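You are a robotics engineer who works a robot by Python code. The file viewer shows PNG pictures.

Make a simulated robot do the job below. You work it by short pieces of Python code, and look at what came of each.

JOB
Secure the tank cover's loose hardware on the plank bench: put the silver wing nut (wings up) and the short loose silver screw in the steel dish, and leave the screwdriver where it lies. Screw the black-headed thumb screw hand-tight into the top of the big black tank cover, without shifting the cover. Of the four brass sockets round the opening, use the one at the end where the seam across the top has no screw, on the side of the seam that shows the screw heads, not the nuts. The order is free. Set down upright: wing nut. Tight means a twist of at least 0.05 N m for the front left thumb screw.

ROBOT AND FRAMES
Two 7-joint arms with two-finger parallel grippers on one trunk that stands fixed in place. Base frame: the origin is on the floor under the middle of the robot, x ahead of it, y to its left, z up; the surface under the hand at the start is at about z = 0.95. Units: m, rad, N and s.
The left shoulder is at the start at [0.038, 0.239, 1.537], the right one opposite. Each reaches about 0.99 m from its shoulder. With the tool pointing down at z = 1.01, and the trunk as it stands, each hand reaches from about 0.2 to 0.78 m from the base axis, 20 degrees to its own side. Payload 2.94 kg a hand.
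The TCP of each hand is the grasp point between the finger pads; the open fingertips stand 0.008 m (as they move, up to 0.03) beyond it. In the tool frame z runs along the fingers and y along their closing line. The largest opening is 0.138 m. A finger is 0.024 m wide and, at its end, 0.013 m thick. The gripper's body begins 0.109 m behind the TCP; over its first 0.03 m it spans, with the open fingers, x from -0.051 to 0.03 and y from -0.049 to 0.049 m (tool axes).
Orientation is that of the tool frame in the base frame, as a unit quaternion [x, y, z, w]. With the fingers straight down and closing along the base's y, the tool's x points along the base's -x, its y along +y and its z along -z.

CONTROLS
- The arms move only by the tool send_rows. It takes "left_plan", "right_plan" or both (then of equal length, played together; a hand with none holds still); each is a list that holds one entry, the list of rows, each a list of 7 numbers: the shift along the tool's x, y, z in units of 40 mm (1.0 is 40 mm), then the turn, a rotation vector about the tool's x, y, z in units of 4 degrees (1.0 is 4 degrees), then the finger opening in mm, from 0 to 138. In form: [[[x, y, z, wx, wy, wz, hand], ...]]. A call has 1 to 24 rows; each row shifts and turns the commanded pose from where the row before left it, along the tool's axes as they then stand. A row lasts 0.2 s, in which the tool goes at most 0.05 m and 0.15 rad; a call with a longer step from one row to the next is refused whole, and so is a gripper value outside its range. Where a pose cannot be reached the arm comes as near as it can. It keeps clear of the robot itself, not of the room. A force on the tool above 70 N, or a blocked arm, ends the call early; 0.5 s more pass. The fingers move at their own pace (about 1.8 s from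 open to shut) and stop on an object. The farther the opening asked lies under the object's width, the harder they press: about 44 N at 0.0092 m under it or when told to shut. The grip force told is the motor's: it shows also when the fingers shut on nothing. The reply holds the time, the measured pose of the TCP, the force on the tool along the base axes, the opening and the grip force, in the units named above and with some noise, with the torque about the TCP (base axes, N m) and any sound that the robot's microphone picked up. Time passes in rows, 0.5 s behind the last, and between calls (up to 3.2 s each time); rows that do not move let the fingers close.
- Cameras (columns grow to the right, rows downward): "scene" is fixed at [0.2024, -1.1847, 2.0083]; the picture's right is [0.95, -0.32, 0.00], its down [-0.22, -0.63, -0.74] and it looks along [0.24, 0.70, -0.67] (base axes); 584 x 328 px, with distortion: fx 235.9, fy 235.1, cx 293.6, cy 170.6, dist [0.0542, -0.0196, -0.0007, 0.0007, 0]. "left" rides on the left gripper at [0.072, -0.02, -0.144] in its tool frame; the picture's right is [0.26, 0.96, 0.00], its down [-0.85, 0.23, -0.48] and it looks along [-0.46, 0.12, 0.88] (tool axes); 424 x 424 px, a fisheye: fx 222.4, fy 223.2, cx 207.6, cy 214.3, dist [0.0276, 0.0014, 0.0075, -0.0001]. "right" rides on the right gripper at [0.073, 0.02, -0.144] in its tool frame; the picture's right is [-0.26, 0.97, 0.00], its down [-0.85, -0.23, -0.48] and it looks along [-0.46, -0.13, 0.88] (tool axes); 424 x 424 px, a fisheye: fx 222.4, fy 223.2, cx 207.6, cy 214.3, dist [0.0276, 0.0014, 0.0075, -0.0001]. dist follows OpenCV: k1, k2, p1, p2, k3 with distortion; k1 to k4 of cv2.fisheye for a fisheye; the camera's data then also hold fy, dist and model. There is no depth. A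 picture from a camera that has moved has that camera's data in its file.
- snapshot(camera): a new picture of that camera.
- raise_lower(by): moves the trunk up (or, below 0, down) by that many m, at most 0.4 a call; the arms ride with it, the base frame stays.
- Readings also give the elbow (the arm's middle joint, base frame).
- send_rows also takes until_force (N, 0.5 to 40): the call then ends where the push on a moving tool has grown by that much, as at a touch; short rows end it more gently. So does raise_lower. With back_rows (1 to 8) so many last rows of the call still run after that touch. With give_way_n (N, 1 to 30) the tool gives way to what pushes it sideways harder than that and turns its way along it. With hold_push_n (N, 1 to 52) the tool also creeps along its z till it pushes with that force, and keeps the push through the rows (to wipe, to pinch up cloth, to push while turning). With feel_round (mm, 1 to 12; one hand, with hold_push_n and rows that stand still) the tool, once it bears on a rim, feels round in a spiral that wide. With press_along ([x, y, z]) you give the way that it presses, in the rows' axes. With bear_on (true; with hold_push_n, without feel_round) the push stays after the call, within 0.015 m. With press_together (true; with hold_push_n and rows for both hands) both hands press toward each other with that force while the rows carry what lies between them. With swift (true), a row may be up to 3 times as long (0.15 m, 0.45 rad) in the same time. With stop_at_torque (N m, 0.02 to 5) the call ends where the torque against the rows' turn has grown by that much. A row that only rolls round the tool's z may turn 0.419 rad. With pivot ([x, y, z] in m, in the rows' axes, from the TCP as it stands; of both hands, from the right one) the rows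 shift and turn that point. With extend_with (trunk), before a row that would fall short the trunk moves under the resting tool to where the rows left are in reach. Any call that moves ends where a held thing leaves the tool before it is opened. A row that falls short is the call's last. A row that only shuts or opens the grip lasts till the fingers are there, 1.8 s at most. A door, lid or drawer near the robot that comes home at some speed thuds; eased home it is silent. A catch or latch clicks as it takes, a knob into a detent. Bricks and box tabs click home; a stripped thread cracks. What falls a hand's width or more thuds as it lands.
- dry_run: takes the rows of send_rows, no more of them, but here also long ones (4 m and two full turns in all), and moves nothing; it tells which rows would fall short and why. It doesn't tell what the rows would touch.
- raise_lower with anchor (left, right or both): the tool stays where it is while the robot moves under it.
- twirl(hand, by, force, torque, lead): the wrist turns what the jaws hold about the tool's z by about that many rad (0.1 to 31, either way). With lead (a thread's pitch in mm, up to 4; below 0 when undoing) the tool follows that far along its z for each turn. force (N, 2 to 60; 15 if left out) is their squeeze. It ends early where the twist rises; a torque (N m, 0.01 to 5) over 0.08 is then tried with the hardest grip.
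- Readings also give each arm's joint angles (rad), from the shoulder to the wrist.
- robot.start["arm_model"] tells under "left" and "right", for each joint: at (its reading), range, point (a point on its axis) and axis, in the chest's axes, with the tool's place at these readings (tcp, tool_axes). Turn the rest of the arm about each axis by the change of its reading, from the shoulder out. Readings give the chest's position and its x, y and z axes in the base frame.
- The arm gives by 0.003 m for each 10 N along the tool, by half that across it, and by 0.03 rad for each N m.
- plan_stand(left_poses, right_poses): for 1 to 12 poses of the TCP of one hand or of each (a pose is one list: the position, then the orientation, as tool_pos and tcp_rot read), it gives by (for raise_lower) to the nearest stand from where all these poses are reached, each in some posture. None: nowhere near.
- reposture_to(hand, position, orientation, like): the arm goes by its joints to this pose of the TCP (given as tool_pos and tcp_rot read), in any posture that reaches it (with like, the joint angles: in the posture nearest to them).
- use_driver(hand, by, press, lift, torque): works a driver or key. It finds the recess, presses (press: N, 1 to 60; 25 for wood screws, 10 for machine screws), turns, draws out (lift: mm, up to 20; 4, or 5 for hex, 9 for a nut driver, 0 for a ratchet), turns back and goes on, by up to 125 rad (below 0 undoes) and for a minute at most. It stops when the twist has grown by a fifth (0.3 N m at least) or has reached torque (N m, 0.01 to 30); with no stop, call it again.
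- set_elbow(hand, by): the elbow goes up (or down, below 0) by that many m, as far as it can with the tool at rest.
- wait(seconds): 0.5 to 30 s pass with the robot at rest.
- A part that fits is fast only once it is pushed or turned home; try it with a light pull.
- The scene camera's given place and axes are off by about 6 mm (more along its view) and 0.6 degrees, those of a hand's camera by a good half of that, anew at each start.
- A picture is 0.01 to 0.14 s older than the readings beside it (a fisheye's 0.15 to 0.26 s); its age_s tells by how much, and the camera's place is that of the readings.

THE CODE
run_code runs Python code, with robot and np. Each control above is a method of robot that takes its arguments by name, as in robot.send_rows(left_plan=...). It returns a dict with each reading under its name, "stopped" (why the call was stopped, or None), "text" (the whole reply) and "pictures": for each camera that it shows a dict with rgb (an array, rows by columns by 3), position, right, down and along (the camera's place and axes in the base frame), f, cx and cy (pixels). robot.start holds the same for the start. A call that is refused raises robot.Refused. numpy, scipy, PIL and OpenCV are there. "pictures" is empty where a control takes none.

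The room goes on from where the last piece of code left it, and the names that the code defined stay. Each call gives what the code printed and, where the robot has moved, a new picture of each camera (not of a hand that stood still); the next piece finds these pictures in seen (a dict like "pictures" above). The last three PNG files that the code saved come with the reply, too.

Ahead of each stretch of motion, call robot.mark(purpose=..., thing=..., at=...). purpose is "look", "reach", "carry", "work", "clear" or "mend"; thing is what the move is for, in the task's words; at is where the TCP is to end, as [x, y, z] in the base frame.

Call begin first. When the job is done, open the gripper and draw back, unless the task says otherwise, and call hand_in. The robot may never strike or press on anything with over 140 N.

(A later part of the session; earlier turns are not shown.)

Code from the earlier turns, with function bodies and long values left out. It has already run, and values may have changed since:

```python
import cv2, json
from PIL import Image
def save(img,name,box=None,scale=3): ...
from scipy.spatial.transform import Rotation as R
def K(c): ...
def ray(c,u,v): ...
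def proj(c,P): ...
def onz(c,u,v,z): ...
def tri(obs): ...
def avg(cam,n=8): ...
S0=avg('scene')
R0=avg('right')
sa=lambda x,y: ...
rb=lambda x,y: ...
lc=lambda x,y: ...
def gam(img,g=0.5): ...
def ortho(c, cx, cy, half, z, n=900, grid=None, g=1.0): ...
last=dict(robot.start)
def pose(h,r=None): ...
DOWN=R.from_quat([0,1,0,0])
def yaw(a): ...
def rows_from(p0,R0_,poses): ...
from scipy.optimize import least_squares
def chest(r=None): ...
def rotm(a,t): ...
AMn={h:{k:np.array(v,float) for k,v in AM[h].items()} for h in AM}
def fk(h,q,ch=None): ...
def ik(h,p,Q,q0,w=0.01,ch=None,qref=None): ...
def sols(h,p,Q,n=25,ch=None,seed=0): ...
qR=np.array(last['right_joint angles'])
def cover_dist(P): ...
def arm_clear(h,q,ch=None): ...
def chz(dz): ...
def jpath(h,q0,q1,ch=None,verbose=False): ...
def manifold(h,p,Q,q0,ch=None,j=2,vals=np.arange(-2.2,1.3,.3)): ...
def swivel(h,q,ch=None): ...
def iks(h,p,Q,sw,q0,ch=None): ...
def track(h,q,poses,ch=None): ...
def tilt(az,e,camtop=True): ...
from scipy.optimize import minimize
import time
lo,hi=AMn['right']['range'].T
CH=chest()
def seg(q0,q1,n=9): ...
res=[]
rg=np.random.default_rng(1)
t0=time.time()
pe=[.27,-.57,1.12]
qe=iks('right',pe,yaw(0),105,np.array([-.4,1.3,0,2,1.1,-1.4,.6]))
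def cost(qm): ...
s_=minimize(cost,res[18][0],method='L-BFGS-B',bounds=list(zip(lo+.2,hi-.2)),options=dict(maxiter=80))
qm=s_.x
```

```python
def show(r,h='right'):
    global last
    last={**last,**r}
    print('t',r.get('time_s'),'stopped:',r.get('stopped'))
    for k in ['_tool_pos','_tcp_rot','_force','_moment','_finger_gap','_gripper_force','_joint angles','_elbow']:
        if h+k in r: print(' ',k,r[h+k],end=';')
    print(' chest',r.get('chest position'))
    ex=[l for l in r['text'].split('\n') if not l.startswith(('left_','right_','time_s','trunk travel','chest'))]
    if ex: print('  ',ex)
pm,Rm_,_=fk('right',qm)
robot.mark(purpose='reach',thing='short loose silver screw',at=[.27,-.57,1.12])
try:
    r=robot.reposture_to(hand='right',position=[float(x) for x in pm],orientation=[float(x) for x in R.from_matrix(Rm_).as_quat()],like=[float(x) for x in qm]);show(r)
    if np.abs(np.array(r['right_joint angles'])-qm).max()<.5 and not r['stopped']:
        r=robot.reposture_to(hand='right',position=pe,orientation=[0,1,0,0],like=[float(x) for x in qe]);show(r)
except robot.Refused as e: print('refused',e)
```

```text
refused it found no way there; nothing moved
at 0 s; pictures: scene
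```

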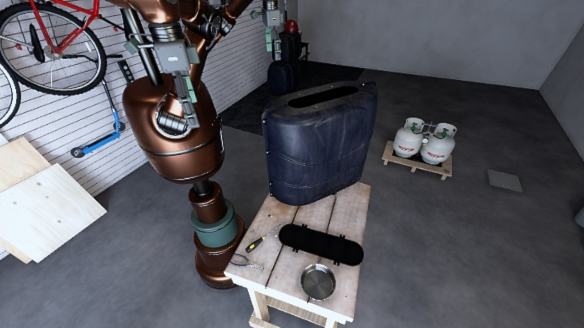

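```python
def fkb(Qs,h='right',ch=None):
    m=AMn[h];n=len(Qs);Rm=np.tile(np.eye(3),(n,1,1));t=np.zeros((n,3));pts=[]
    for i in range(7):
        pt=m['point'][i];pts.append(Rm@pt+t);a=m['axis'][i]/np.linalg.norm(m['axis'][i])
        Kk=np.array([[0,-a[2],a[1]],[a[2],0,-a[0]],[-a[1],a[0],0]]);th=(Qs[:,i]-m['at'][i])[:,None,None]
        Ri=np.eye(3)+np.sin(th)*Kk+(1-np.cos(th))*(Kk@Kk)
        t=t+np.einsum('nij,nj->ni',Rm,pt-Ri@pt);Rm=Rm@Ri
    cp,cR=ch or chest()
    return cp+(Rm@m['tcp']+t)@cR.T,cR@Rm@m['tool_axes'].T,cp+np.stack(pts,1)@cR.T
def seg2(q0,q1,n=13):
    s_=np.linspace(0,1,n)[:,None];P,Rm,pts=fkb(q0+(q1-q0)*s_)
    dev=np.linalg.norm(P-(P[0]+(P[-1]-P[0])*s_),axis=1).max()
    cl=cover_dist(np.vstack([P,pts[:,3],pts[:,4],pts[:,5],(pts[:,4]+pts[:,5])/2])).min()
    turn=np.arccos(np.clip((np.einsum('nij,nij->n',Rm[1:],Rm[:-1])-1)/2,-1,1)).sum()
    return np.linalg.norm(np.diff(P,axis=0),axis=1).sum(),dev,cl,min(P[0,2],P[-1,2])-P[:,2].min(),P[:,2].min(),turn
res=[];t0=time.time()
for nm in [1,2]:
    def cost(x):
        qs=[qR,*x.reshape(-1,7),qe];c=0
        for a,b in zip(qs[:-1],qs[1:]):
            L,dev,cl,sink,zm,turn=seg2(a,b)
            c+=L+.08*np.linalg.norm(a-b)+.1*turn+600*(max(0,dev-.15)**2+max(0,.16-cl)**2+max(0,sink-.01)**2+max(0,1.12-zm)**2)
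        return c
    for k in range(8):
        x0=np.linspace(qR,qe,nm+2)[1:-1]+rg.normal(0,.6,(nm,7))+[0,.3,0,-.6,0,0,0]
        s_=minimize(cost,np.clip(x0,lo+.2,hi-.2).ravel(),method='L-BFGS-B',bounds=list(zip(lo+.2,hi-.2))*nm,options=dict(maxiter=120))
        res.append((s_.fun,s_.x.reshape(-1,7)))
for i,(f,X) in enumerate(res):
    print(i,round(f,2));qs=[qR,*X,qe]
    if f<min(r_[0] for r_ in res if len(r_[1])==len(X))+.2:
        for a,b in zip(qs[:-1],qs[1:]): print('    ',b.round(2),fk('right',b)[0].round(2),fk('right',b)[1][:,2].round(2),np.round(seg2(a,b,31),3))
print(time.time()-t0)
```

```text
0 3.0
     [-0.8   1.61  1.36  0.68  0.99 -0.59  0.54] [ 0.1  -1.18  1.69] [ 0.33 -0.93 -0.12] [0.708 0.159 0.137 0.011 1.682 4.716]
     [-0.51  1.1   0.33  2.22  1.16 -1.64  0.3 ] [ 0.27 -0.57  1.12] [-0. -0. -1.] [0.925 0.155 0.284 0.    1.12  2.074]
1 2.97
     [-0.8   1.63  1.23  0.67  1.13 -0.44  0.29] [ 0.13 -1.18  1.69] [ 0.4  -0.92 -0.05] [0.724 0.156 0.138 0.004 1.686 4.796]
     [-0.51  1.1   0.33  2.22  1.16 -1.64  0.3 ] [ 0.27 -0.57  1.12] [-0. -0. -1.] [0.921 0.156 0.284 0.    1.12  1.942]
2 2.97
     [-0.8   1.63  1.23  0.68  1.12 -0.44  0.35] [ 0.13 -1.18  1.69] [ 0.4  -0.92 -0.05] [0.724 0.156 0.138 0.004 1.686 4.772]
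     [-0.51  1.1   0.33  2.22  1.16 -1.64  0.3 ] [ 0.27 -0.57  1.12] [-0. -0. -1.] [0.921 0.156 0.284 0.    1.12  1.973]
3 2.97
     [-0.8   1.63  1.23  0.68  1.13 -0.44  0.35] [ 0.13 -1.18  1.69] [ 0.4  -0.92 -0.05] [0.725 0.156 0.138 0.004 1.686 4.772]
     [-0.51  1.1   0.33  2.22  1.16 -1.64  0.3 ] [ 0.27 -0.57  1.12] [-0. -0. -1.] [0.921 0.156 0.284 0.    1.12  1.972]
4 3.05
     [-0.84  1.58  1.31  0.78  1.08 -0.5  -0.21] [ 0.13 -1.17  1.69] [ 0.42 -0.9  -0.06] [0.721 0.157 0.132 0.012 1.679 5.064]
     [-0.51  1.1   0.33  2.22  1.16 -1.64  0.3 ] [ 0.27 -0.57  1.12] [-0. -0. -1.] [0.906 0.149 0.284 0.    1.12  1.676]
5 2.97
     [-0.8   1.63  1.23  0.68  1.12 -0.44  0.35] [ 0.13 -1.18  1.69] [ 0.4  -0.92 -0.05] [0.724 0.156 0.138 0.004 1.686 4.772]
     [-0.51  1.1   0.33  2.22  1.16 -1.64  0.3 ] [ 0.27 -0.57  1.12] [-0. -0. -1.] [0.921 0.156 0.284 0.    1.12  1.973]
6 2.97
     [-0.8   1.63  1.23  0.68  1.12 -0.44  0.35] [ 0.13 -1.18  1.69] [ 0.4  -0.92 -0.05] [0.724 0.156 0.138 0.004 1.686 4.772]
     [-0.51  1.1   0.33  2.22  1.16 -1.64  0.3 ] [ 0.27 -0.57  1.12] [-0. -0. -1.] [0.921 0.156 0.284 0.    1.12  1.973]
7 2.98
     [-0.8   1.63  1.25  0.67  1.07 -0.47 -0.1 ] [ 0.13 -1.18  1.69] [ 0.37 -0.93 -0.06] [0.722 0.156 0.139 0.009 1.686 5.023]
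     [-0.51  1.1   0.33  2.22  1.16 -1.64  0.3 ] [ 0.27 -0.57  1.12] [-0. -0. -1.] [0.926 0.156 0.284 0.    1.12  1.736]
8 2.16
     [1.5  0.87 1.02 1.16 0.32 1.81 0.78] [ 0.11 -0.7   1.73] [-0.96  0.21 -0.18] [0.163 0.016 0.159 0.003 1.706 1.406]
     [-0.95  0.48  0.93  2.31  0.62  0.29  0.47] [ 0.2  -0.69  1.53] [ 0.85 -0.26  0.46] [0.266 0.088 0.157 0.    1.53  2.881]
     [-0.51  1.1   0.33  2.22  1.16 -1.64  0.3 ] [ 0.27 -0.57  1.12] [-0. -0. -1.] [0.551 0.151 0.258 0.    1.12  2.153]
9 2.16
     [1.5  0.87 1.02 1.16 0.32 1.81 0.78] [ 0.11 -0.7   1.73] [-0.96  0.21 -0.18] [0.163 0.016 0.159 0.003 1.706 1.404]
     [-0.95  0.48  0.93  2.31  0.62  0.29  0.47] [ 0.2  -0.69  1.53] [ 0.85 -0.26  0.46] [0.266 0.088 0.157 0.    1.53  2.884]
     [-0.51  1.1   0.33  2.22  1.16 -1.64  0.3 ] [ 0.27 -0.57  1.12] [-0. -0. -1.] [0.551 0.151 0.258 0.    1.12  2.153]
10 2.16
     [1.5  0.87 1.02 1.16 0.32 1.81 0.78] [ 0.11 -0.7   1.73] [-0.96  0.21 -0.18] [0.163 0.016 0.159 0.003 1.707 1.404]
     [-0.95  0.48  0.93  2.31  0.62  0.28  0.47] [ 0.2  -0.69  1.53] [ 0.85 -0.26  0.46] [0.266 0.088 0.157 0.    1.53  2.884]
     [-0.51  1.1   0.33  2.22  1.16 -1.64  0.3 ] [ 0.27 -0.57  1.12] [-0. -0. -1.] [0.551 0.151 0.258 0.    1.12  2.153]
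11 2.16
     [1.5  0.87 1.02 1.16 0.33 1.81 0.78] [ 0.11 -0.7   1.73] [-0.96  0.21 -0.19] [0.163 0.016 0.159 0.003 1.706 1.403]
     [-0.95  0.48  0.93  2.31  0.62  0.28  0.47] [ 0.2  -0.69  1.53] [ 0.85 -0.26  0.46] [0.265 0.088 0.157 0.    1.531 2.886]
     [-0.51  1.1   0.33  2.22  1.16 -1.64  0.3 ] [ 0.27 -0.57  1.12] [-0. -0. -1.] [0.552 0.151 0.259 0.    1.12  2.152]
12 2.16
     [1.5  0.87 1.02 1.16 0.32 1.81 0.78] [ 0.11 -0.7   1.73] [-0.96  0.21 -0.18] [0.163 0.016 0.159 0.003 1.706 1.405]
     [-0.95  0.48  0.93  2.31  0.62  0.29  0.47] [ 0.2  -0.69  1.53] [ 0.85 -0.26  0.46] [0.266 0.088 0.157 0.    1.53  2.883]
     [-0.51  1.1   0.33  2.22  1.16 -1.64  0.3 ] [ 0.27 -0.57  1.12] [-0. -0. -1.] [0.551 0.151 0.258 0.    1.12  2.153]
13 2.16
     [1.5  0.87 1.02 1.16 0.32 1.81 0.78] [ 0.11 -0.7   1.73] [-0.96  0.21 -0.18] [0.163 0.016 0.159 0.003 1.707 1.404]
     [-0.95  0.48  0.93  2.31  0.62  0.29  0.46] [ 0.2  -0.69  1.53] [ 0.85 -0.26  0.46] [0.266 0.088 0.157 0.    1.53  2.883]
     [-0.51  1.1   0.33  2.22  1.16 -1.64  0.3 ] [ 0.27 -0.57  1.12] [-0. -0. -1.] [0.551 0.151 0.258 0.    1.12  2.153]
14 2.16
     [1.5  0.87 1.02 1.16 0.32 1.81 0.78] [ 0.11 -0.7   1.73] [-0.96  0.21 -0.18] [0.163 0.016 0.159 0.003 1.706 1.404]
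     [-0.95  0.48  0.93  2.31  0.62  0.28  0.47] [ 0.2  -0.69  1.53] [ 0.85 -0.26  0.46] [0.266 0.088 0.157 0.    1.53  2.884]
     [-0.51  1.1   0.33  2.22  1.16 -1.64  0.3 ] [ 0.27 -0.57  1.12] [-0. -0. -1.] [0.551 0.151 0.258 0.    1.12  2.153]
15 2.16
     [1.5  0.87 1.02 1.16 0.32 1.81 0.78] [ 0.11 -0.7   1.73] [-0.96  0.21 -0.19] [0.163 0.016 0.159 0.003 1.706 1.404]
     [-0.95  0.48  0.93  2.31  0.62  0.28  0.47] [ 0.2  -0.69  1.53] [ 0.85 -0.26  0.46] [0.266 0.088 0.157 0.    1.53  2.884]
     [-0.51  1.1   0.33  2.22  1.16 -1.64  0.3 ] [ 0.27 -0.57  1.12] [-0. -0. -1.] [0.551 0.151 0.258 0.    1.12  2.153]
16.268696308135986
at 0 s; pictures: none, as the robot has not moved
```

```python
res=[];t0=time.time()
for nm in [2,3]:
    def cost(x):
        qs=[qR,*x.reshape(-1,7),qe];c=0
        for a,b in zip(qs[:-1],qs[1:]):
            L,dev,cl,sink,zm,turn=seg2(a,b)
            c+=L+.08*np.linalg.norm(a-b)+.3*turn+600*(max(0,dev-.13)**2+max(0,.165-cl)**2+max(0,sink-.01)**2+max(0,1.12-zm)**2)
        return c
    for k in range(6):
        x0=np.array([[1.6,.9,1.9,.9,1.2,1.2,1.],[.8,.9,1.3,.9,1,0,.7],[.2,1.,.6,1.1,1.1,-1.3,.3]])[[0,2] if nm==2 else [0,1,2]]+rg.normal(0,.5*(k>0),(nm,7))
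        s_=minimize(cost,np.clip(x0,lo+.2,hi-.2).ravel(),method='L-BFGS-B',bounds=list(zip(lo+.2,hi-.2))*nm,options=dict(maxiter=120))
        res.append((s_.fun,s_.x.reshape(-1,7)))
for i,(f,X) in enumerate(res):
    print(i,round(f,2));qs=[qR,*X,qe]
    if f<=min(r_[0] for r_ in res if len(r_[1])==len(X)):
        for a,b in zip(qs[:-1],qs[1:]): print('    ',b.round(2),fk('right',b)[0].round(2),fk('right',b)[1][:,2].round(2),np.round(seg2(a,b,31),3))
print(time.time()-t0)
```

```text
0 3.47
1 3.47
2 3.47
     [1.51 0.88 1.02 1.06 0.27 1.81 0.75] [ 0.13 -0.71  1.75] [-0.98  0.2  -0.09] [0.175 0.017 0.164 0.    1.71  1.497]
     [-0.95  0.56  0.84  2.31  0.67  0.19  0.38] [ 0.25 -0.68  1.49] [ 0.91 -0.24  0.33] [0.356 0.121 0.163 0.    1.487 2.913]
     [-0.51  1.1   0.33  2.22  1.16 -1.64  0.3 ] [ 0.27 -0.57  1.12] [-0. -0. -1.] [0.483 0.131 0.257 0.    1.12  1.985]
3 3.47
4 3.47
5 3.47
6 3.37
7 3.37
8 3.37
9 3.37
10 3.37
     [1.49 0.89 1.01 1.29 0.5  1.81 0.65] [ 0.08 -0.7   1.7 ] [-0.91  0.17 -0.39] [0.175 0.021 0.163 0.01  1.688 1.184]
     [-0.95  0.42  0.92  2.31  0.84  0.61  0.29] [ 0.14 -0.68  1.57] [ 0.65 -0.23  0.72] [0.162 0.053 0.163 0.    1.569 2.757]
     [-0.95  0.9   0.69  2.31  1.06 -0.9   0.15] [ 0.28 -0.64  1.2 ] [ 0.64 -0.09 -0.77] [0.453 0.093 0.332 0.    1.199 1.706]
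     [-0.51  1.1   0.33  2.22  1.16 -1.64  0.3 ] [ 0.27 -0.57  1.12] [-0. -0. -1.] [0.114 0.029 0.282 0.001 1.119 0.716]
11 3.37
28.44302797317505
at 0 s; pictures: none, as the robot has not moved
```

```python
def rep(q,h='right'):
    p_,Rm_,_=fk(h,q)
    r=robot.reposture_to(hand=h,position=[float(x) for x in p_],orientation=[float(x) for x in R.from_matrix(Rm_).as_quat()],like=[float(x) for x in q]);show(r,h);return r
way=[np.array([1.5,.87,1.02,1.16,.32,1.78,.78]),np.array([-.85,.52,.88,2.25,.65,.22,.42]),qe]
for a,b in zip([qR]+way[:-1],way): print(np.round(seg2(a,b,31),3))
robot.mark(purpose='reach',thing='short loose silver screw',at=[.27,-.57,1.12])
try:
    for q in way:
        r=rep(q)
        if r['stopped'] or np.abs(np.array(r['right_joint angles'])-q).max()>.6: print('other posture');break
except robot.Refused as e: print('refused',e)
```

```text
[0.168 0.018 0.159 0.003 1.707 1.424]
[0.335 0.112 0.158 0.    1.504 2.882]
[0.53  0.146 0.257 0.    1.12  2.113]
t 2.1 stopped: None
  _tool_pos [0.1061, -0.7024, 1.7381];  _tcp_rot [0.078, 0.76, 0.066, -0.642];  _force [-1.0, -0.1, 0.3];  _moment [-0.04, -0.01, 0.04];  _finger_gap 0.1381;  _gripper_force 0.0;  _joint angles [2.051, 0.843, 1.599, 1.011, -0.387, 1.838, 1.318];  _elbow [0.3075, -0.4111, 1.7325]; chest [0.0012, -0.0008, 1.5048]
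other posture
at 2 s; pictures: scene, right
```

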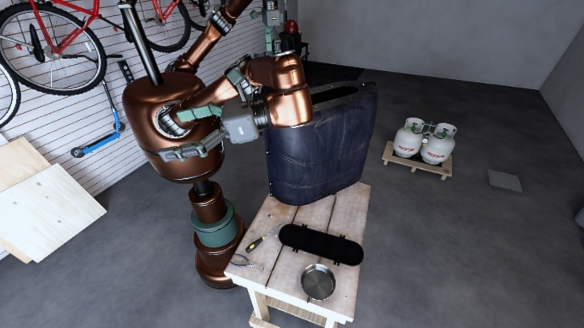

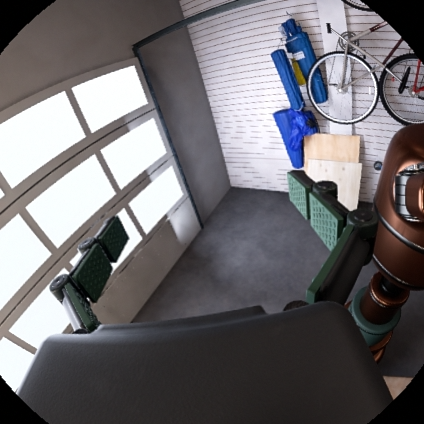

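```python
q1=np.array(last['right_joint angles'])
def variants(qt,d=(-50,-25,0,25,50)):
    p_,Rm_,_=fk('right',qt);s0=swivel('right',qt);out=[]
    Qm=Rm_
    for dd in d:
        def f(q):
            pp,RR,_=fk('right',q)
            return np.r_[(pp-p_)*10,R.from_matrix(Qm.T@RR).as_rotvec()*2,np.radians((swivel('right',q)-s0-dd+180)%360-180)]
        s=least_squares(f,np.clip(qt,lo+.01,hi-.01),bounds=(lo,hi),max_nfev=80)
        if s.cost<1e-6: out.append((dd,s.x))
    return out
for qt in [way[1],np.array([-.6,.8,.9,2.0,.55,.3,.5]),np.array([-.6,1.0,.9,1.8,.55,.3,.5]),np.array([-.6,1.0,.9,1.8,.55,-.3,.5])]:
    print(qt,fk('right',qt)[0],fk('right',qt)[1][:,2])
    for dd,q in variants(qt): print('  ',dd,q.round(2),np.round(seg2(q1,q,31),3),np.round(seg2(q,qe,31),3))
```

```text
[-0.85  0.52  0.88  2.25  0.65  0.22  0.42] [ 0.235  -0.7134  1.5054] [ 0.8512 -0.2918  0.4363]
   0 [-0.85  0.52  0.88  2.25  0.65  0.22  0.42] [0.416 0.152 0.134 0.    1.505 2.862] [0.53  0.146 0.258 0.    1.121 2.113]
   25 [-0.51  0.37  1.09  2.   -0.75  0.46  1.69] [0.383 0.127 0.118 0.    1.505 2.956] [0.658 0.21  0.282 0.    1.121 2.503]
   50 [-0.15  0.29  1.42  1.95 -1.26  0.86  2.07] [0.378 0.12  0.104 0.    1.505 2.995] [0.887 0.315 0.28  0.    1.121 3.063]
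[-0.6   0.8   0.9   2.    0.55  0.3   0.5 ] [ 0.312  -0.7466  1.6087] [ 0.7911 -0.1389  0.5957]
   -25 [-0.93  0.98  0.91  2.07  1.27  0.52 -0.05] [0.696 0.255 0.169 0.    1.609 2.707] [0.629 0.158 0.248 0.    1.121 2.265]
   0 [-0.6   0.8   0.9   2.    0.55  0.3   0.5 ] [0.5   0.192 0.156 0.    1.609 2.672] [0.65  0.163 0.268 0.    1.121 2.275]
   25 [-0.26  0.66  1.05  1.79 -0.62  0.48  1.5 ] [0.382 0.132 0.141 0.    1.609 2.724] [0.717 0.22  0.282 0.    1.121 2.58 ]
   50 [ 0.08  0.56  1.31  1.72 -1.2   0.84  1.89] [0.363 0.118 0.128 0.    1.609 2.761] [0.888 0.307 0.281 0.    1.121 3.006]
[-0.6   1.    0.9   1.8   0.55  0.3   0.5 ] [ 0.3493 -0.7993  1.6383] [ 0.8321 -0.1469  0.5349]
   -25 [-0.96  1.16  0.95  1.87  1.28  0.49 -0.03] [0.799 0.292 0.18  0.    1.638 2.774] [0.661 0.149 0.271 0.    1.121 2.187]
   0 [-0.6   1.    0.9   1.8   0.55  0.3   0.5 ] [0.594 0.224 0.171 0.    1.638 2.746] [0.685 0.159 0.279 0.    1.121 2.213]
   25 [-0.26  0.86  1.01  1.59 -0.59  0.48  1.43] [0.45  0.156 0.161 0.    1.638 2.798] [0.728 0.215 0.285 0.    1.121 2.514]
   50 [ 0.08  0.76  1.24  1.52 -1.2   0.81  1.79] [0.42  0.137 0.149 0.    1.638 2.834] [0.874 0.298 0.284 0.    1.121 2.916]
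[-0.6   1.    0.9   1.8   0.55 -0.3   0.5 ] [ 0.3516 -0.8987  1.5235] [ 0.8409 -0.534   0.0883]
   0 [-0.6   1.    0.9   1.8   0.55 -0.3   0.5 ] [0.728 0.264 0.171 0.    1.524 3.268] [0.582 0.107 0.285 0.    1.121 1.741]
   25 [-0.26  0.84  1.05  1.86  0.85 -0.64 -0.08] [0.686 0.242 0.159 0.    1.524 3.361] [0.599 0.123 0.278 0.    1.121 1.738]
   50 [ 0.07  0.73  1.19  1.86  0.86 -0.95 -0.39] [0.645 0.221 0.147 0.    1.524 3.525] [0.618 0.14  0.272 0.    1.121 1.76 ]
at 2 s; pictures: none, as the robot has not moved
```

```python
cands=[]
for k in range(4000):
    qt=rg.uniform([-.8,.3,.6,1.7,-.8,-.9,.6],[0.,1.,1.5,2.3,.9,-.3,.6])
    a=seg2(q1,qt);b=seg2(qt,qe)
    cands.append((a[0]+b[0]+10*max(0,a[1]-.13)+10*max(0,b[1]-.13)+20*max(0,.135-a[2])+20*a[3]+20*b[3],qt))
cands.sort(key=lambda x:x[0])
for c_,qt in cands[:4]:
    print(round(c_,2),qt.round(2),fk('right',qt)[0],fk('right',qt)[1][:,2])
    for dd,q in variants(qt): print('  ',dd,q.round(2),np.round(seg2(q1,q,31),3),np.round(seg2(q,qe,31),3))
```

```text
1.1 [-0.78  0.55  1.12  2.25 -0.2  -0.55  0.6 ] [ 0.1252 -0.8229  1.5677] [ 0.4924 -0.8262  0.2737]
   -25 [-1.14  0.68  1.04  2.16 -0.65 -0.57  1.35] [0.446 0.146 0.148 0.    1.568 3.546] [0.626 0.135 0.285 0.    1.121 2.136]
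   0 [-0.78  0.55  1.12  2.25 -0.2  -0.55  0.6 ] [0.368 0.122 0.137 0.    1.568 3.383] [0.629 0.141 0.285 0.    1.121 2.023]
   25 [-0.4   0.47  1.27  2.34  0.25 -0.72 -0.1 ] [0.351 0.12  0.126 0.    1.568 3.377] [0.666 0.171 0.277 0.    1.121 2.053]
   50 [-0.02  0.46  1.45  2.38  0.48 -0.99 -0.59] [0.382 0.144 0.118 0.    1.568 3.53 ] [0.725 0.209 0.264 0.    1.121 2.151]
1.14 [-0.75  0.49  1.15  2.28 -0.11 -0.49  0.6 ] [ 0.1132 -0.8112  1.5665] [ 0.5178 -0.8043  0.2915]
   -25 [-1.12  0.6   1.07  2.16 -0.71 -0.48  1.48] [0.421 0.137 0.143 0.    1.567 3.483] [0.632 0.142 0.285 0.    1.121 2.199]
   0 [-0.75  0.49  1.15  2.28 -0.11 -0.49  0.6 ] [0.329 0.107 0.131 0.    1.567 3.291] [0.634 0.148 0.285 0.    1.121 2.057]
   25 [-0.38  0.43  1.34  2.38  0.39 -0.72 -0.12] [0.343 0.119 0.121 0.    1.567 3.312] [0.675 0.179 0.272 0.    1.121 2.09 ]
   50 [ 0.01  0.44  1.53  2.41  0.6  -1.02 -0.56] [0.397 0.157 0.115 0.    1.567 3.489] [0.733 0.215 0.26  0.    1.121 2.173]
1.17 [-0.78  0.6   1.08  2.18 -0.3  -0.61  0.6 ] [ 0.124  -0.8473  1.559 ] [ 0.4316 -0.8645  0.2575]
   -25 [-1.15  0.74  1.01  2.11 -0.63 -0.67  1.25] [0.493 0.161 0.153 0.    1.559 3.648] [0.623 0.131 0.285 0.    1.121 2.088]
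   0 [-0.78  0.6   1.08  2.18 -0.3  -0.61  0.6 ] [0.413 0.136 0.141 0.    1.559 3.499] [0.629 0.137 0.285 0.    1.121 2.005]
   25 [-0.41  0.5   1.22  2.26  0.08 -0.71 -0.08] [0.363 0.118 0.129 0.    1.559 3.459] [0.667 0.168 0.281 0.    1.121 2.038]
   50 [-0.04  0.47  1.39  2.31  0.34 -0.92 -0.62] [0.366 0.127 0.119 0.    1.559 3.578] [0.729 0.209 0.269 0.    1.121 2.154]
1.18 [-0.74  0.63  1.17  2.25 -0.2  -0.86  0.6 ] [ 0.0831 -0.85    1.5884] [ 0.2801 -0.9328  0.2269]
   -25 [-1.13  0.73  1.09  2.2  -0.39 -0.87  1.14] [0.442 0.143 0.152 0.    1.588 3.623] [0.651 0.129 0.285 0.    1.121 2.054]
   0 [-0.74  0.63  1.17  2.25 -0.2  -0.86  0.6 ] [0.386 0.126 0.143 0.    1.588 3.495] [0.665 0.143 0.285 0.    1.121 2.008]
   25 [-0.36  0.57  1.28  2.29  0.   -0.93  0.07] [0.353 0.119 0.135 0.    1.588 3.447] [0.711 0.179 0.284 0.    1.121 2.054]
   50 [ 0.02  0.56  1.41  2.32  0.14 -1.07 -0.41] [0.35  0.128 0.128 0.    1.588 3.501] [0.782 0.224 0.275 0.    1.121 2.17 ]
at 2 s; pictures: none, as the robot has not moved
```

```python
qt=np.array([-.74,.62,1.12,2.25,-.2,-.75,.6]);print(np.round(seg2(q1,qt,31),3),np.round(seg2(qt,qe,31),3))
try:
    r=rep(qt);q2=np.array(r['right_joint angles']);chk=seg2(q2,qe,31);print(np.round(chk,3))
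    if not r['stopped'] and chk[1]<.2 and chk[2]>.2: r=rep(qe)
except robot.Refused as e: print('refused',e)
```

```text
[0.4   0.134 0.142 0.    1.579 3.445] [0.638 0.138 0.285 0.    1.121 1.99 ]
refused it found no way there; nothing moved
at 2 s; pictures: scene
```

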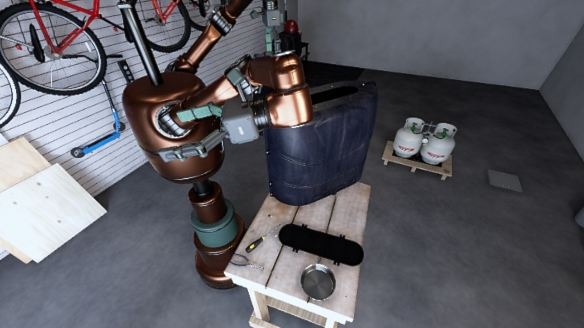

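```python
p,Q=pose('right')
print(ik('right',p,Q,qR,w=.02))
def jposes(qs,n=8):
    out=[]
    for a,b in zip(qs[:-1],qs[1:]):
        P,Rm,_=fkb(np.linspace(a,b,n+1)[1:]);out+=[(P[i],R.from_matrix(Rm[i])) for i in range(n)]
    return out
def jac(h,q,ch=None):
    Qs=np.vstack([q,q+1e-5*np.eye(7)]);P,Rm,_=fkb(Qs,h,ch)
    dR=Rm[1:]@Rm[0].T
    return P[0],Rm[0],np.vstack([(P[1:]-P[0]).T,np.stack([dR[:,2,1],dR[:,0,2],dR[:,1,0]])])/1e-5
def emu(h,q,poses,ch=None,sub=4):
    lo,hi=AMn[h]['range'].T;out=[];q=np.array(q,float);p0,R0m,_=fk(h,q,ch);Q0=R.from_matrix(R0m)
    for ps in poses:
        p1,Q1=np.array(ps[0]),ps[1];w=(Q1*Q0.inv()).as_rotvec()
        n=max(sub,int(np.linalg.norm(p1-p0)/.01),int(np.linalg.norm(w)/.04))
        for s_ in list(np.linspace(0,1,n+1)[1:])+[1]:
            pt=p0+(p1-p0)*s_;Qt=(R.from_rotvec(w*s_)*Q0).as_matrix()
            pp,RR,J=jac(h,q,ch);e=np.r_[pt-pp,R.from_matrix(Qt@RR.T).as_rotvec()]
            free=np.ones(7)
            for it in range(3):
                Jf=J*free;dq=Jf.T@np.linalg.solve(Jf@Jf.T+1e-4*np.eye(6),e)
                bad=((q+dq<lo+.02)&(dq<0))|((q+dq>hi-.02)&(dq>0))
                if not bad.any(): break
                free[bad]=0
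            q=np.clip(q+dq,lo,hi)
        out.append((q.copy(),np.linalg.norm(e[:3]),np.linalg.norm(e[3:])));p0,Q0=p1,Q1
    return out
ps=jposes([q1,qt,qe],8)
for q,e,er in emu('right',q1,ps): print(q.round(2),round(e,3),round(er,3),fk('right',q)[2][3].round(2),arm_clear('right',q).round(3))
rows=rows_from(p,Q,[(a,b,60) for a,b in ps])
d=robot.dry_run(right_plan=[rows]);print(d)
for sg in [1,-1]:
    print(robot.dry_run(right_plan=[rows+[[0,0,0,0,0,sg*85,60]]])['text'])
```

```text
(array([ 1.7629,  0.8163,  1.2887,  1.0997, -0.007 ,  1.7574,  1.0488]), np.float64(1.800084671346468e-05), np.float64(0.00012252358181780013))
[ 1.84  0.85  1.68  1.13 -0.57  1.59  1.35] 0.0 0.005 [ 0.34 -0.43  1.67] 0.198
[ 1.65  0.85  1.74  1.24 -0.79  1.38  1.39] 0.0 0.005 [ 0.35 -0.45  1.61] 0.169
[ 1.47  0.83  1.77  1.36 -1.03  1.22  1.46] 0.0 0.003 [ 0.35 -0.46  1.55] 0.156
[ 1.27  0.81  1.79  1.49 -1.31  1.09  1.54] 0.0 0.003 [ 0.34 -0.47  1.49] 0.166
[ 1.04  0.76  1.79  1.63 -1.58  1.    1.66] 0.0 0.004 [ 0.31 -0.48  1.41] 0.187
[ 0.76  0.69  1.79  1.79 -1.87  0.94  1.82] 0.0 0.005 [ 0.26 -0.48  1.33] 0.225
[ 0.48  0.61  1.8   1.97 -2.18  0.99  1.99] 0.0 0.003 [ 0.19 -0.48  1.25] 0.28
[ 0.29  0.55  1.84  2.16 -2.45  1.16  2.02] 0.0 0.002 [ 0.12 -0.47  1.21] 0.322
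[ 0.33  0.5   1.77  2.15 -2.57  1.28  2.1 ] 0.0 0.0 [ 0.14 -0.45  1.21] 0.305
[ 0.34  0.45  1.69  2.14 -2.67  1.42  2.17] 0.0 0.001 [ 0.15 -0.43  1.2 ] 0.29
[ 0.34  0.4   1.61  2.13 -2.76  1.56  2.21] 0.0 0.001 [ 0.15 -0.42  1.19] 0.28
[ 0.3   0.36  1.5   2.11 -2.83  1.71  2.24] 0.0 0.002 [ 0.14 -0.41  1.18] 0.282
[ 0.2   0.35  1.35  2.09 -2.84  1.84  2.33] 0.0 0.002 [ 0.11 -0.41  1.17] 0.313
[ 0.07  0.39  1.17  2.04 -2.78  1.97  2.43] 0.005 0.007 [ 0.06 -0.42  1.17] 0.334
[-0.17  0.6   0.87  1.96 -2.48  1.97  2.73] 0.001 0.002 [-0.02 -0.48  1.21] 0.305
[-0.29  0.79  0.64  1.9  -2.24  1.97  2.88] 0.001 0.001 [-0.05 -0.53  1.26] 0.285
{'stopped': None, 'text': 'every row is in reach', 'every row is in reach': '', 'pictures': {}}
right hand would fall short: row 17 (row 17: joint 6, 7 at its end (1 is at the shoulder); short by 0.001 m and 3.019 rad; another posture of the arm reaches the last pose; with extend_with the robot looks for a place from which the rows are in reach)
every row is in reach
at 2 s; pictures: scene
```

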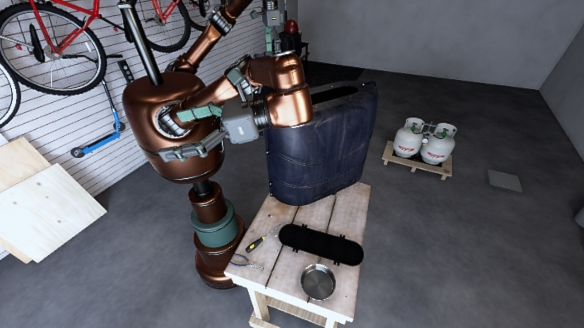

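```python
plook=np.array([.245,-.46,1.03])
def nullv(q):
    J=jac('right',q)[2];return np.linalg.svd(J)[2][-1]
def bez(C,n):
    from math import comb
    s_=np.linspace(0,1,n)[:,None];k=len(C)-1
    return sum(comb(k,i)*s_**i*(1-s_)**(k-i)*np.array(C[i]) for i in range(k+1))
def pcost(x,full=False):
    C=[q1,*x.reshape(3,7)];Qs=bez(C,17);n=len(Qs)
    big=(Qs[:,None,:]+np.vstack([np.zeros(7),1e-5*np.eye(7)])[None]).reshape(-1,7)
    P,Rm,pts=fkb(big);P=P.reshape(n,8,3);Rm=Rm.reshape(n,8,3,3);pts=pts[::8]
    dR=Rm[:,1:]@Rm[:,:1].transpose(0,1,3,2)
    J=np.concatenate([(P[:,1:]-P[:,:1]),np.stack([dR[...,2,1],dR[...,0,2],dR[...,1,0]],-1)],-1).transpose(0,2,1)/1e-5
    N=np.linalg.svd(J)[2][:,-1];dq=np.gradient(Qs,axis=0);nv=(np.einsum('ni,ni->n',N,dq)**2).sum()*n
    P=P[:,0];Rm=Rm[:,0]
    turn=np.arccos(np.clip((np.einsum('nij,nij->n',Rm[1:],Rm[:-1])-1)/2,-1,1)).sum();L=np.linalg.norm(np.diff(P,axis=0),axis=1).sum()
    cl=cover_dist(np.vstack([P,pts[:,3],pts[:,4],pts[:,5]]))
    lim=(np.maximum(0,lo+.2-Qs[2:])**2+np.maximum(0,Qs[2:]-hi+.2)**2).sum()
    c=L+.15*turn+3*nv+200*(np.maximum(0,.15-cl)**2).sum()+50*lim+300*((P[-1]-[.26,-.53,1.09])**2).sum()+20*((Rm[-1]-DOWN.as_matrix())**2).sum()+200*(np.maximum(0,1.09-P[:,2])**2).sum()
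    return (c,L,turn,nv,cl.min()) if full else c
x0=np.array([q1+(qt-q1)*.66,qt+(qe-qt)*.33,qe]).ravel()
s_=minimize(pcost,x0,method='L-BFGS-B',options=dict(maxiter=200,eps=1e-5));print(pcost(s_.x,True))
Qs=bez([q1,*s_.x.reshape(3,7)],21);P,Rm,_=fkb(Qs[1:]);ps=[(P[i],R.from_matrix(Rm[i])) for i in range(len(P))]
for (q,e,er),qq,pp in zip(emu('right',q1,ps),Qs[1:],ps): print(q.round(2),np.abs(q-qq).max().round(2),pp[0].round(2),pp[1].as_matrix()[:,2].round(2),fk('right',q)[2][3].round(2),arm_clear('right',q).round(3))
rows=rows_from(p,Q,[(a,b,60) for a,b in ps])
print(robot.dry_run(right_plan=[rows])['text'])
for sg in [1,-1]:
    print(robot.dry_run(right_plan=[rows+[[0,0,0,0,0,sg*4/np.radians(4),60]]])['text'])
```

```text
(np.float64(2.1056678417304533), np.float64(1.1262876491196692), np.float64(6.120523270230805), np.float64(0.018654638499071605), np.float64(0.14832899758122858))
[ 2.05  0.88  1.71  1.12 -0.33  1.49  1.39] 0.0 [ 0.08 -0.79  1.68] [-0.98 -0.06 -0.21] [ 0.31 -0.42  1.73] 0.24
[ 2.01  0.9   1.8   1.2  -0.33  1.19  1.47] 0.0 [ 0.07 -0.85  1.62] [-0.94 -0.28 -0.21] [ 0.31 -0.43  1.72] 0.235
[ 1.94  0.9   1.86  1.27 -0.37  0.94  1.54] 0.01 [ 0.07 -0.9   1.58] [-0.88 -0.45 -0.16] [ 0.32 -0.44  1.7 ] 0.224
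[ 1.84  0.89  1.9   1.32 -0.43  0.73  1.6 ] 0.01 [ 0.08 -0.93  1.56] [-0.81 -0.58 -0.07] [ 0.33 -0.44  1.67] 0.204
[ 1.71  0.87  1.91  1.36 -0.51  0.55  1.65] 0.01 [ 0.08 -0.96  1.55] [-0.72 -0.69  0.03] [ 0.34 -0.45  1.63] 0.178
[ 1.56  0.83  1.91  1.39 -0.6   0.4   1.68] 0.01 [ 0.08 -0.98  1.54] [-0.63 -0.77  0.13] [ 0.35 -0.45  1.58] 0.153
[ 1.39  0.79  1.88  1.41 -0.69  0.28  1.71] 0.0 [ 0.08 -0.99  1.54] [-0.53 -0.82  0.21] [ 0.35 -0.46  1.52] 0.145
[ 1.22  0.75  1.84  1.43 -0.79  0.18  1.72] 0.0 [ 0.09 -1.    1.53] [-0.43 -0.86  0.27] [ 0.34 -0.46  1.46] 0.154
[ 1.03  0.7   1.78  1.44 -0.89  0.09  1.72] 0.0 [ 0.09 -1.    1.53] [-0.34 -0.89  0.31] [ 0.32 -0.47  1.4 ] 0.171
[ 0.84  0.66  1.71  1.45 -0.97 -0.    1.71] 0.01 [ 0.09 -1.01  1.53] [-0.26 -0.9   0.34] [ 0.29 -0.47  1.34] 0.197
[ 0.64  0.62  1.61  1.47 -1.02 -0.09  1.69] 0.02 [ 0.09 -1.01  1.52] [-0.19 -0.92  0.35] [ 0.24 -0.47  1.29] 0.233
[ 0.45  0.58  1.5   1.5  -1.03 -0.18  1.63] 0.02 [ 0.1  -1.    1.51] [-0.13 -0.93  0.35] [ 0.18 -0.47  1.25] 0.277
[ 0.27  0.56  1.38  1.54 -1.01 -0.29  1.55] 0.02 [ 0.11 -1.    1.5 ] [-0.07 -0.94  0.34] [ 0.13 -0.47  1.22] 0.321
[ 0.1   0.55  1.25  1.58 -0.93 -0.41  1.45] 0.02 [ 0.12 -0.99  1.49] [-0.02 -0.95  0.31] [ 0.07 -0.47  1.2 ] 0.353
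[-0.05  0.55  1.11  1.65 -0.8  -0.55  1.32] 0.01 [ 0.15 -0.98  1.46] [ 0.05 -0.97  0.24] [ 0.01 -0.47  1.2 ] 0.359
[-0.19  0.56  0.96  1.73 -0.61 -0.72  1.17] 0.01 [ 0.18 -0.96  1.42] [ 0.13 -0.99  0.1 ] [-0.03 -0.47  1.21] 0.362
[-0.3   0.6   0.8   1.83 -0.35 -0.93  0.99] 0.01 [ 0.22 -0.93  1.35] [ 0.24 -0.96 -0.13] [-0.07 -0.48  1.22] 0.364
[-0.39  0.67  0.62  1.96 -0.   -1.17  0.8 ] 0.02 [ 0.28 -0.86  1.26] [ 0.34 -0.82 -0.46] [-0.09 -0.49  1.24] 0.366
[-0.44  0.77  0.44  2.12  0.43 -1.45  0.57] 0.03 [ 0.31 -0.72  1.15] [ 0.33 -0.47 -0.82] [-0.1  -0.51  1.27] 0.338
[-0.45  0.89  0.26  2.3   0.96 -1.78  0.29] 0.04 [ 0.26 -0.53  1.09] [ 0.   -0.01 -1.  ] [-0.1  -0.54  1.29] 0.261
every row is in reach
right hand would fall short: row 21 (row 21: joint 6, 7 at its end (1 is at the shoulder); short by 0.002 m and 1.082 rad; another posture of the arm reaches the last pose; with extend_with the robot looks for a place from which the rows are in reach)
right hand would fall short: row 21 (row 21: joint 1, 7 at its end (1 is at the shoulder); short by 0.001 m and 0.244 rad; another posture of the arm reaches the last pose; with extend_with the robot looks for a place from which the rows are in reach)
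at 2 s; pictures: scene
```

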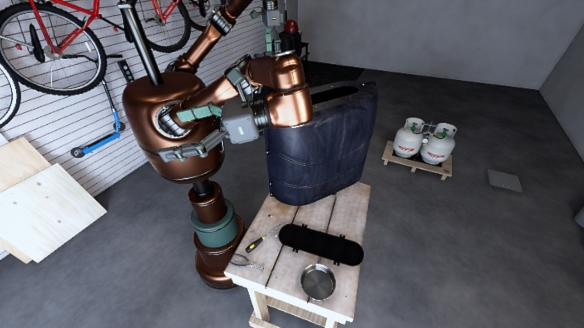

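```python
from scipy.spatial.transform import Slerp
def resample(P,Qr,dp=.045,dr=.14,extra=None,n=None,ease=False):
    P=np.array(P);d=np.maximum(np.linalg.norm(np.diff(P,axis=0),axis=1)/dp,(Qr[:-1].inv()*Qr[1:]).magnitude()/dr)
    if extra is not None: d=np.maximum(d,extra)
    s_=np.r_[0,np.cumsum(d+1e-9)]
    if ease:
        n=n or int(np.ceil(s_[-1]+1.0));w=np.ones(n)
        if n>2: w[0]=w[-1]=.5
        t=np.minimum(np.cumsum(w)/w.sum()*s_[-1],s_[-1])
    else:
        n=n or int(np.ceil(s_[-1]));t=np.linspace(0,s_[-1],n+1)[1:]
    sl=Slerp(s_,Qr)(t)
    return [(np.array([np.interp(x,s_,P[:,k]) for k in range(3)]),sl[i]) for i,x in enumerate(t)]
Qs=bez([q1,*s_.x.reshape(3,7)],201);P,Rm,_=fkb(Qs)
ps=resample(P,R.from_matrix(Rm),dr=.142,extra=np.abs(np.diff(Qs,axis=0)).max(1)/.22);print(len(ps))
n1=min(24,len(ps));gs=np.linspace(138,40,len(ps)+1)[1:];gs=np.maximum(40,138-(138-gs)*1.3)
robot.mark(purpose='reach',thing='short loose silver screw',at=[.26,-.53,1.09])
p,Q=pose('right')
rows=rows_from(p,Q,[(a,b,g) for (a,b),g in zip(ps,gs)])
r=robot.send_rows(right_plan=[rows[:24]]);show(r);print(ps[23][0],ps[23][1].as_quat())
if not r['stopped'] and r['right_joint angles'][5]<-.1 and len(rows)<=48:
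    r=robot.send_rows(right_plan=[rows[24:]]);show(r);print(ps[-1][0],ps[-1][1].as_quat())
```

```text
45
t 8.1 stopped: None
  _tool_pos [0.1071, -0.9976, 1.5067];  _tcp_rot [0.543, 0.174, -0.317, 0.758];  _force [-0.3, 0.0, -0.1];  _moment [0.02, -0.01, 0.01];  _finger_gap 0.0694;  _gripper_force 0.1;  _joint angles [0.271, 0.569, 1.384, 1.534, -1.004, -0.295, 1.583];  _elbow [0.1247, -0.4743, 1.2184]; chest [-0.0002, -0.0015, 1.503]
   ["right joints allow a turn about the tool's z of: [5.236, -5.934]"]
[ 0.1073 -0.9981  1.5057] [ 0.5448  0.1735 -0.3178  0.7564]
t 12.9 stopped: None
  _tool_pos [0.2548, -0.5307, 1.0916];  _tcp_rot [0.001, 1.0, -0.006, 0.001];  _force [-0.3, 0.2, -0.6];  _moment [-0.05, -0.03, 0.03];  _finger_gap 0.04;  _gripper_force 0.1;  _joint angles [-0.504, 0.972, 0.246, 2.32, 0.998, -1.698, 0.346];  _elbow [-0.1011, -0.5547, 1.3234]; chest [-0.0002, -0.0015, 1.5032]
   ["right joints allow a turn about the tool's z of: [2.793, -3.665]"]
[ 0.2585 -0.5308  1.0904] [ 0.001   1.     -0.0038  0.002 ]
at 13 s; pictures: scene, right
```

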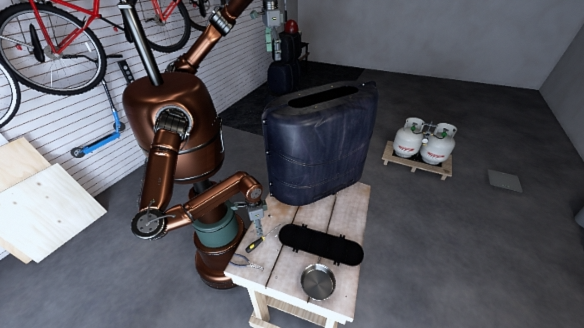

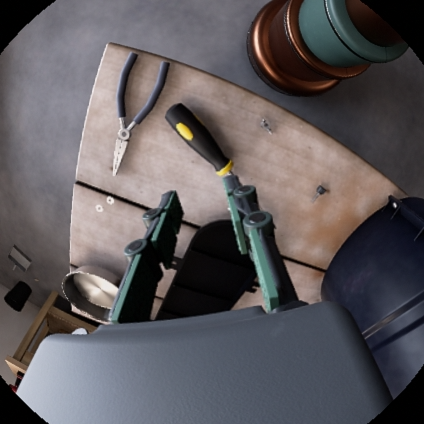

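```python
R1=avg('right');print(R1['position'],R1['along'])
save(R1['rgb'],'a.png',(240,100,350,215),9)
save(gam(R1['f32'],.6),'b.png',(364,180,424,260),12)
Image.fromarray(ortho(R1,.3,-.5,.25,.953,grid=.05,n=1000)).save('c.png')
```

```text
[ 0.1801 -0.5082  1.2356] [ 0.4618 -0.1374 -0.8762]
at 13 s; pictures: a.png, b.png, c.png
```

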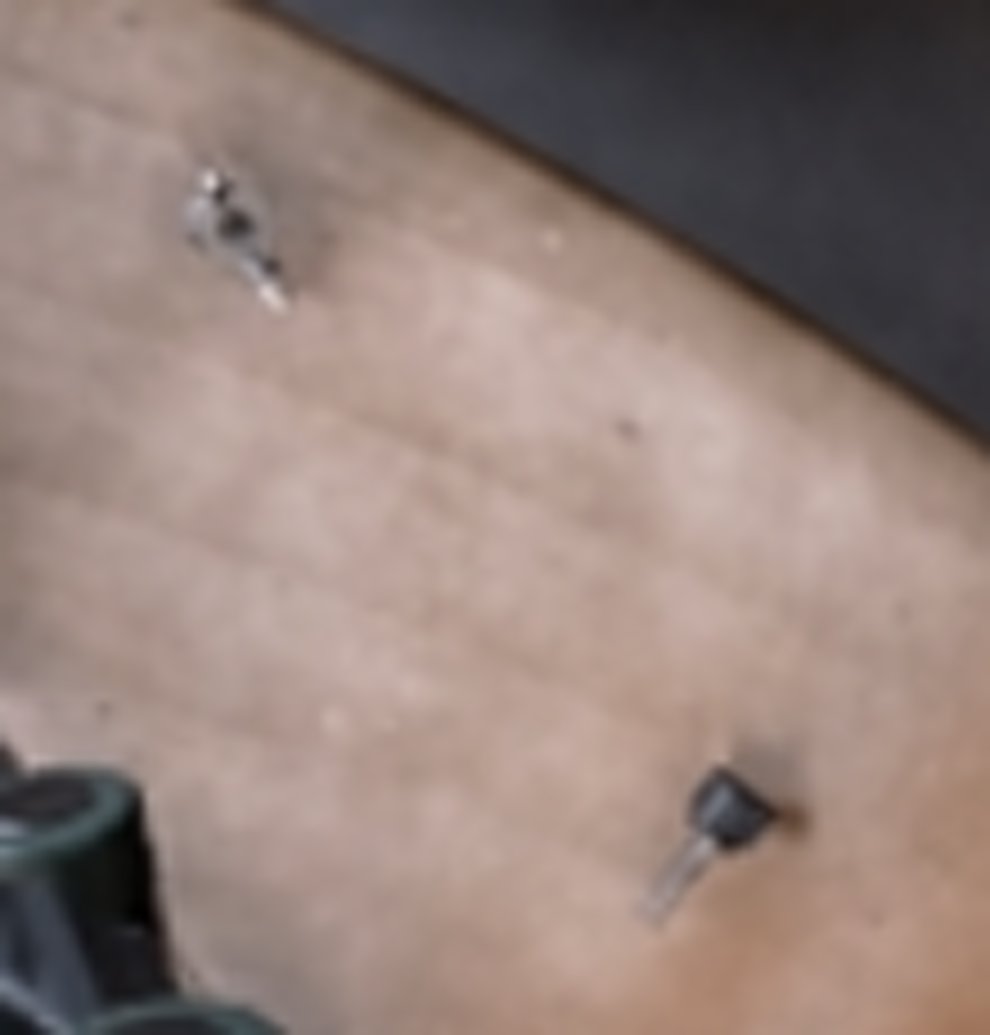

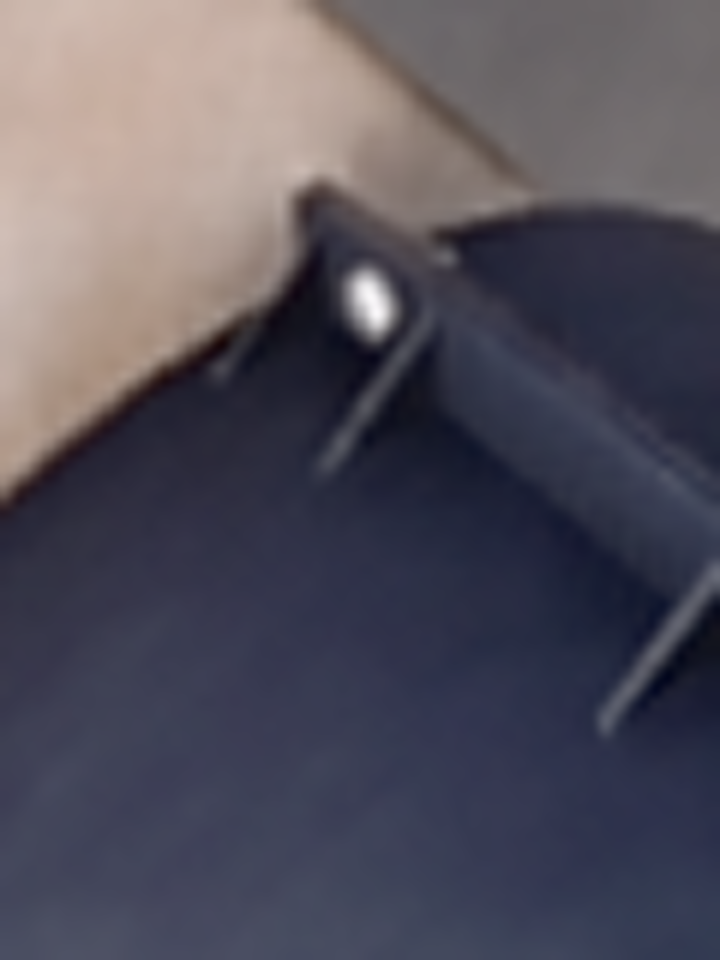

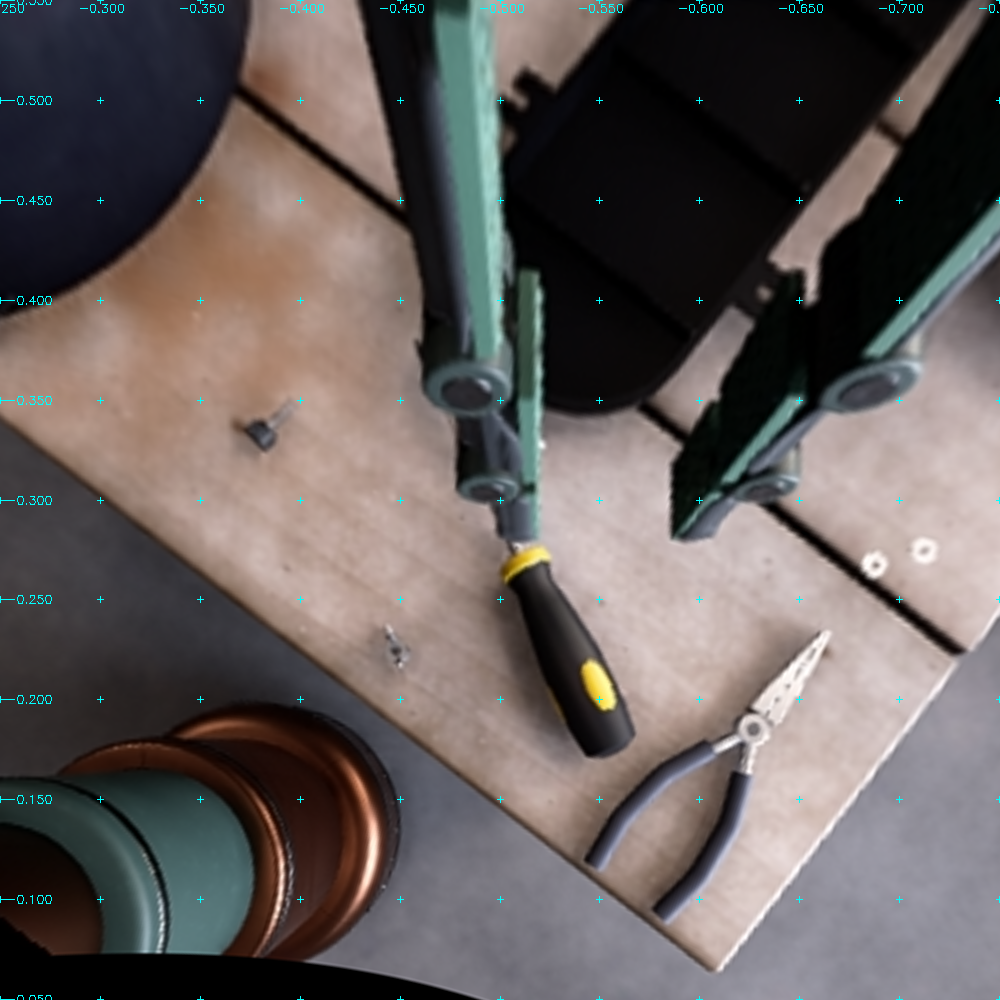

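```python
def toolcam(c,p,Q):
    d=dict(c);d['position']=Q.inv().apply(c['position']-p)
    for k in ['right','down','along']: d[k]=Q.inv().apply(c[k])
    return d
r=robot.snapshot(camera='right');print(r.keys(),r['text'])
TC=toolcam(R1,*pose('right'));print({k:TC[k] for k in ['position','right','down','along']})
TC0=toolcam(R0,*pose('right',robot.start));print({k:TC0[k] for k in ['position','right','down','along']})
def zoom(c,box,scale,name,g=1.,pts=None,step=10):
    x0,y0,x1,y1=box
    im=cv2.resize(np.asarray(c.get('f32',c['rgb']),np.float32)[y0:y1,x0:x1],None,fx=scale,fy=scale,interpolation=cv2.INTER_CUBIC);im=gam(im,g).copy()
    f=lambda u,v:(int(round((u-x0+.5)*scale-.5)),int(round((v-y0+.5)*scale-.5)))
    for u in range(-(-x0//step)*step,x1,step):
        a=f(u,y0)[0];cv2.line(im,(a,0),(a,8),(0,255,255),1);cv2.putText(im,str(u),(a-12,20),0,.4,(0,255,255),1)
    for v in range(-(-y0//step)*step,y1,step):
        b=f(x0,v)[1];cv2.line(im,(0,b),(8,b),(0,255,255),1);cv2.putText(im,str(v),(10,b+4),0,.4,(0,255,255),1)
    if pts is not None:
        for u,v in pts: cv2.drawMarker(im,f(u,v),(255,0,0),cv2.MARKER_CROSS,9,1)
    Image.fromarray(im).save(name)
    return lambda a,b:(x0+(a+.5)/scale-.5,y0+(b+.5)/scale-.5)
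pts=[[sx*.012,sy*.02,z] for sx in (1,-1) for sy in (1,-1) for z in (.03,.02,0)]
z1=zoom(R1,(140,165,270,265),8,'a.png',.6,proj(TC,pts))
pts=[[sx*.012,sy*.069,z] for sx in (1,-1) for sy in (1,-1) for z in (.008,0)]
z2=zoom(R0,(60,150,350,310),4,'b.png',.6,proj(TC0,pts),20)
```

```text
dict_keys(['stopped', 'text', 'taken', 'pictures']) taken
{'position': array([ 0.0745,  0.0206, -0.1444]), 'right': array([-0.2634,  0.9647,  0.0003]), 'down': array([-0.8477, -0.2313, -0.4774]), 'along': array([-0.4603, -0.1259,  0.8787])}
{'position': array([ 0.0725,  0.0189, -0.145 ]), 'right': array([-0.2622,  0.965 , -0.0011]), 'down': array([-0.8484, -0.231 , -0.4763]), 'along': array([-0.4599, -0.124 ,  0.8793])}
at 13 s; pictures: a.png, b.png
```

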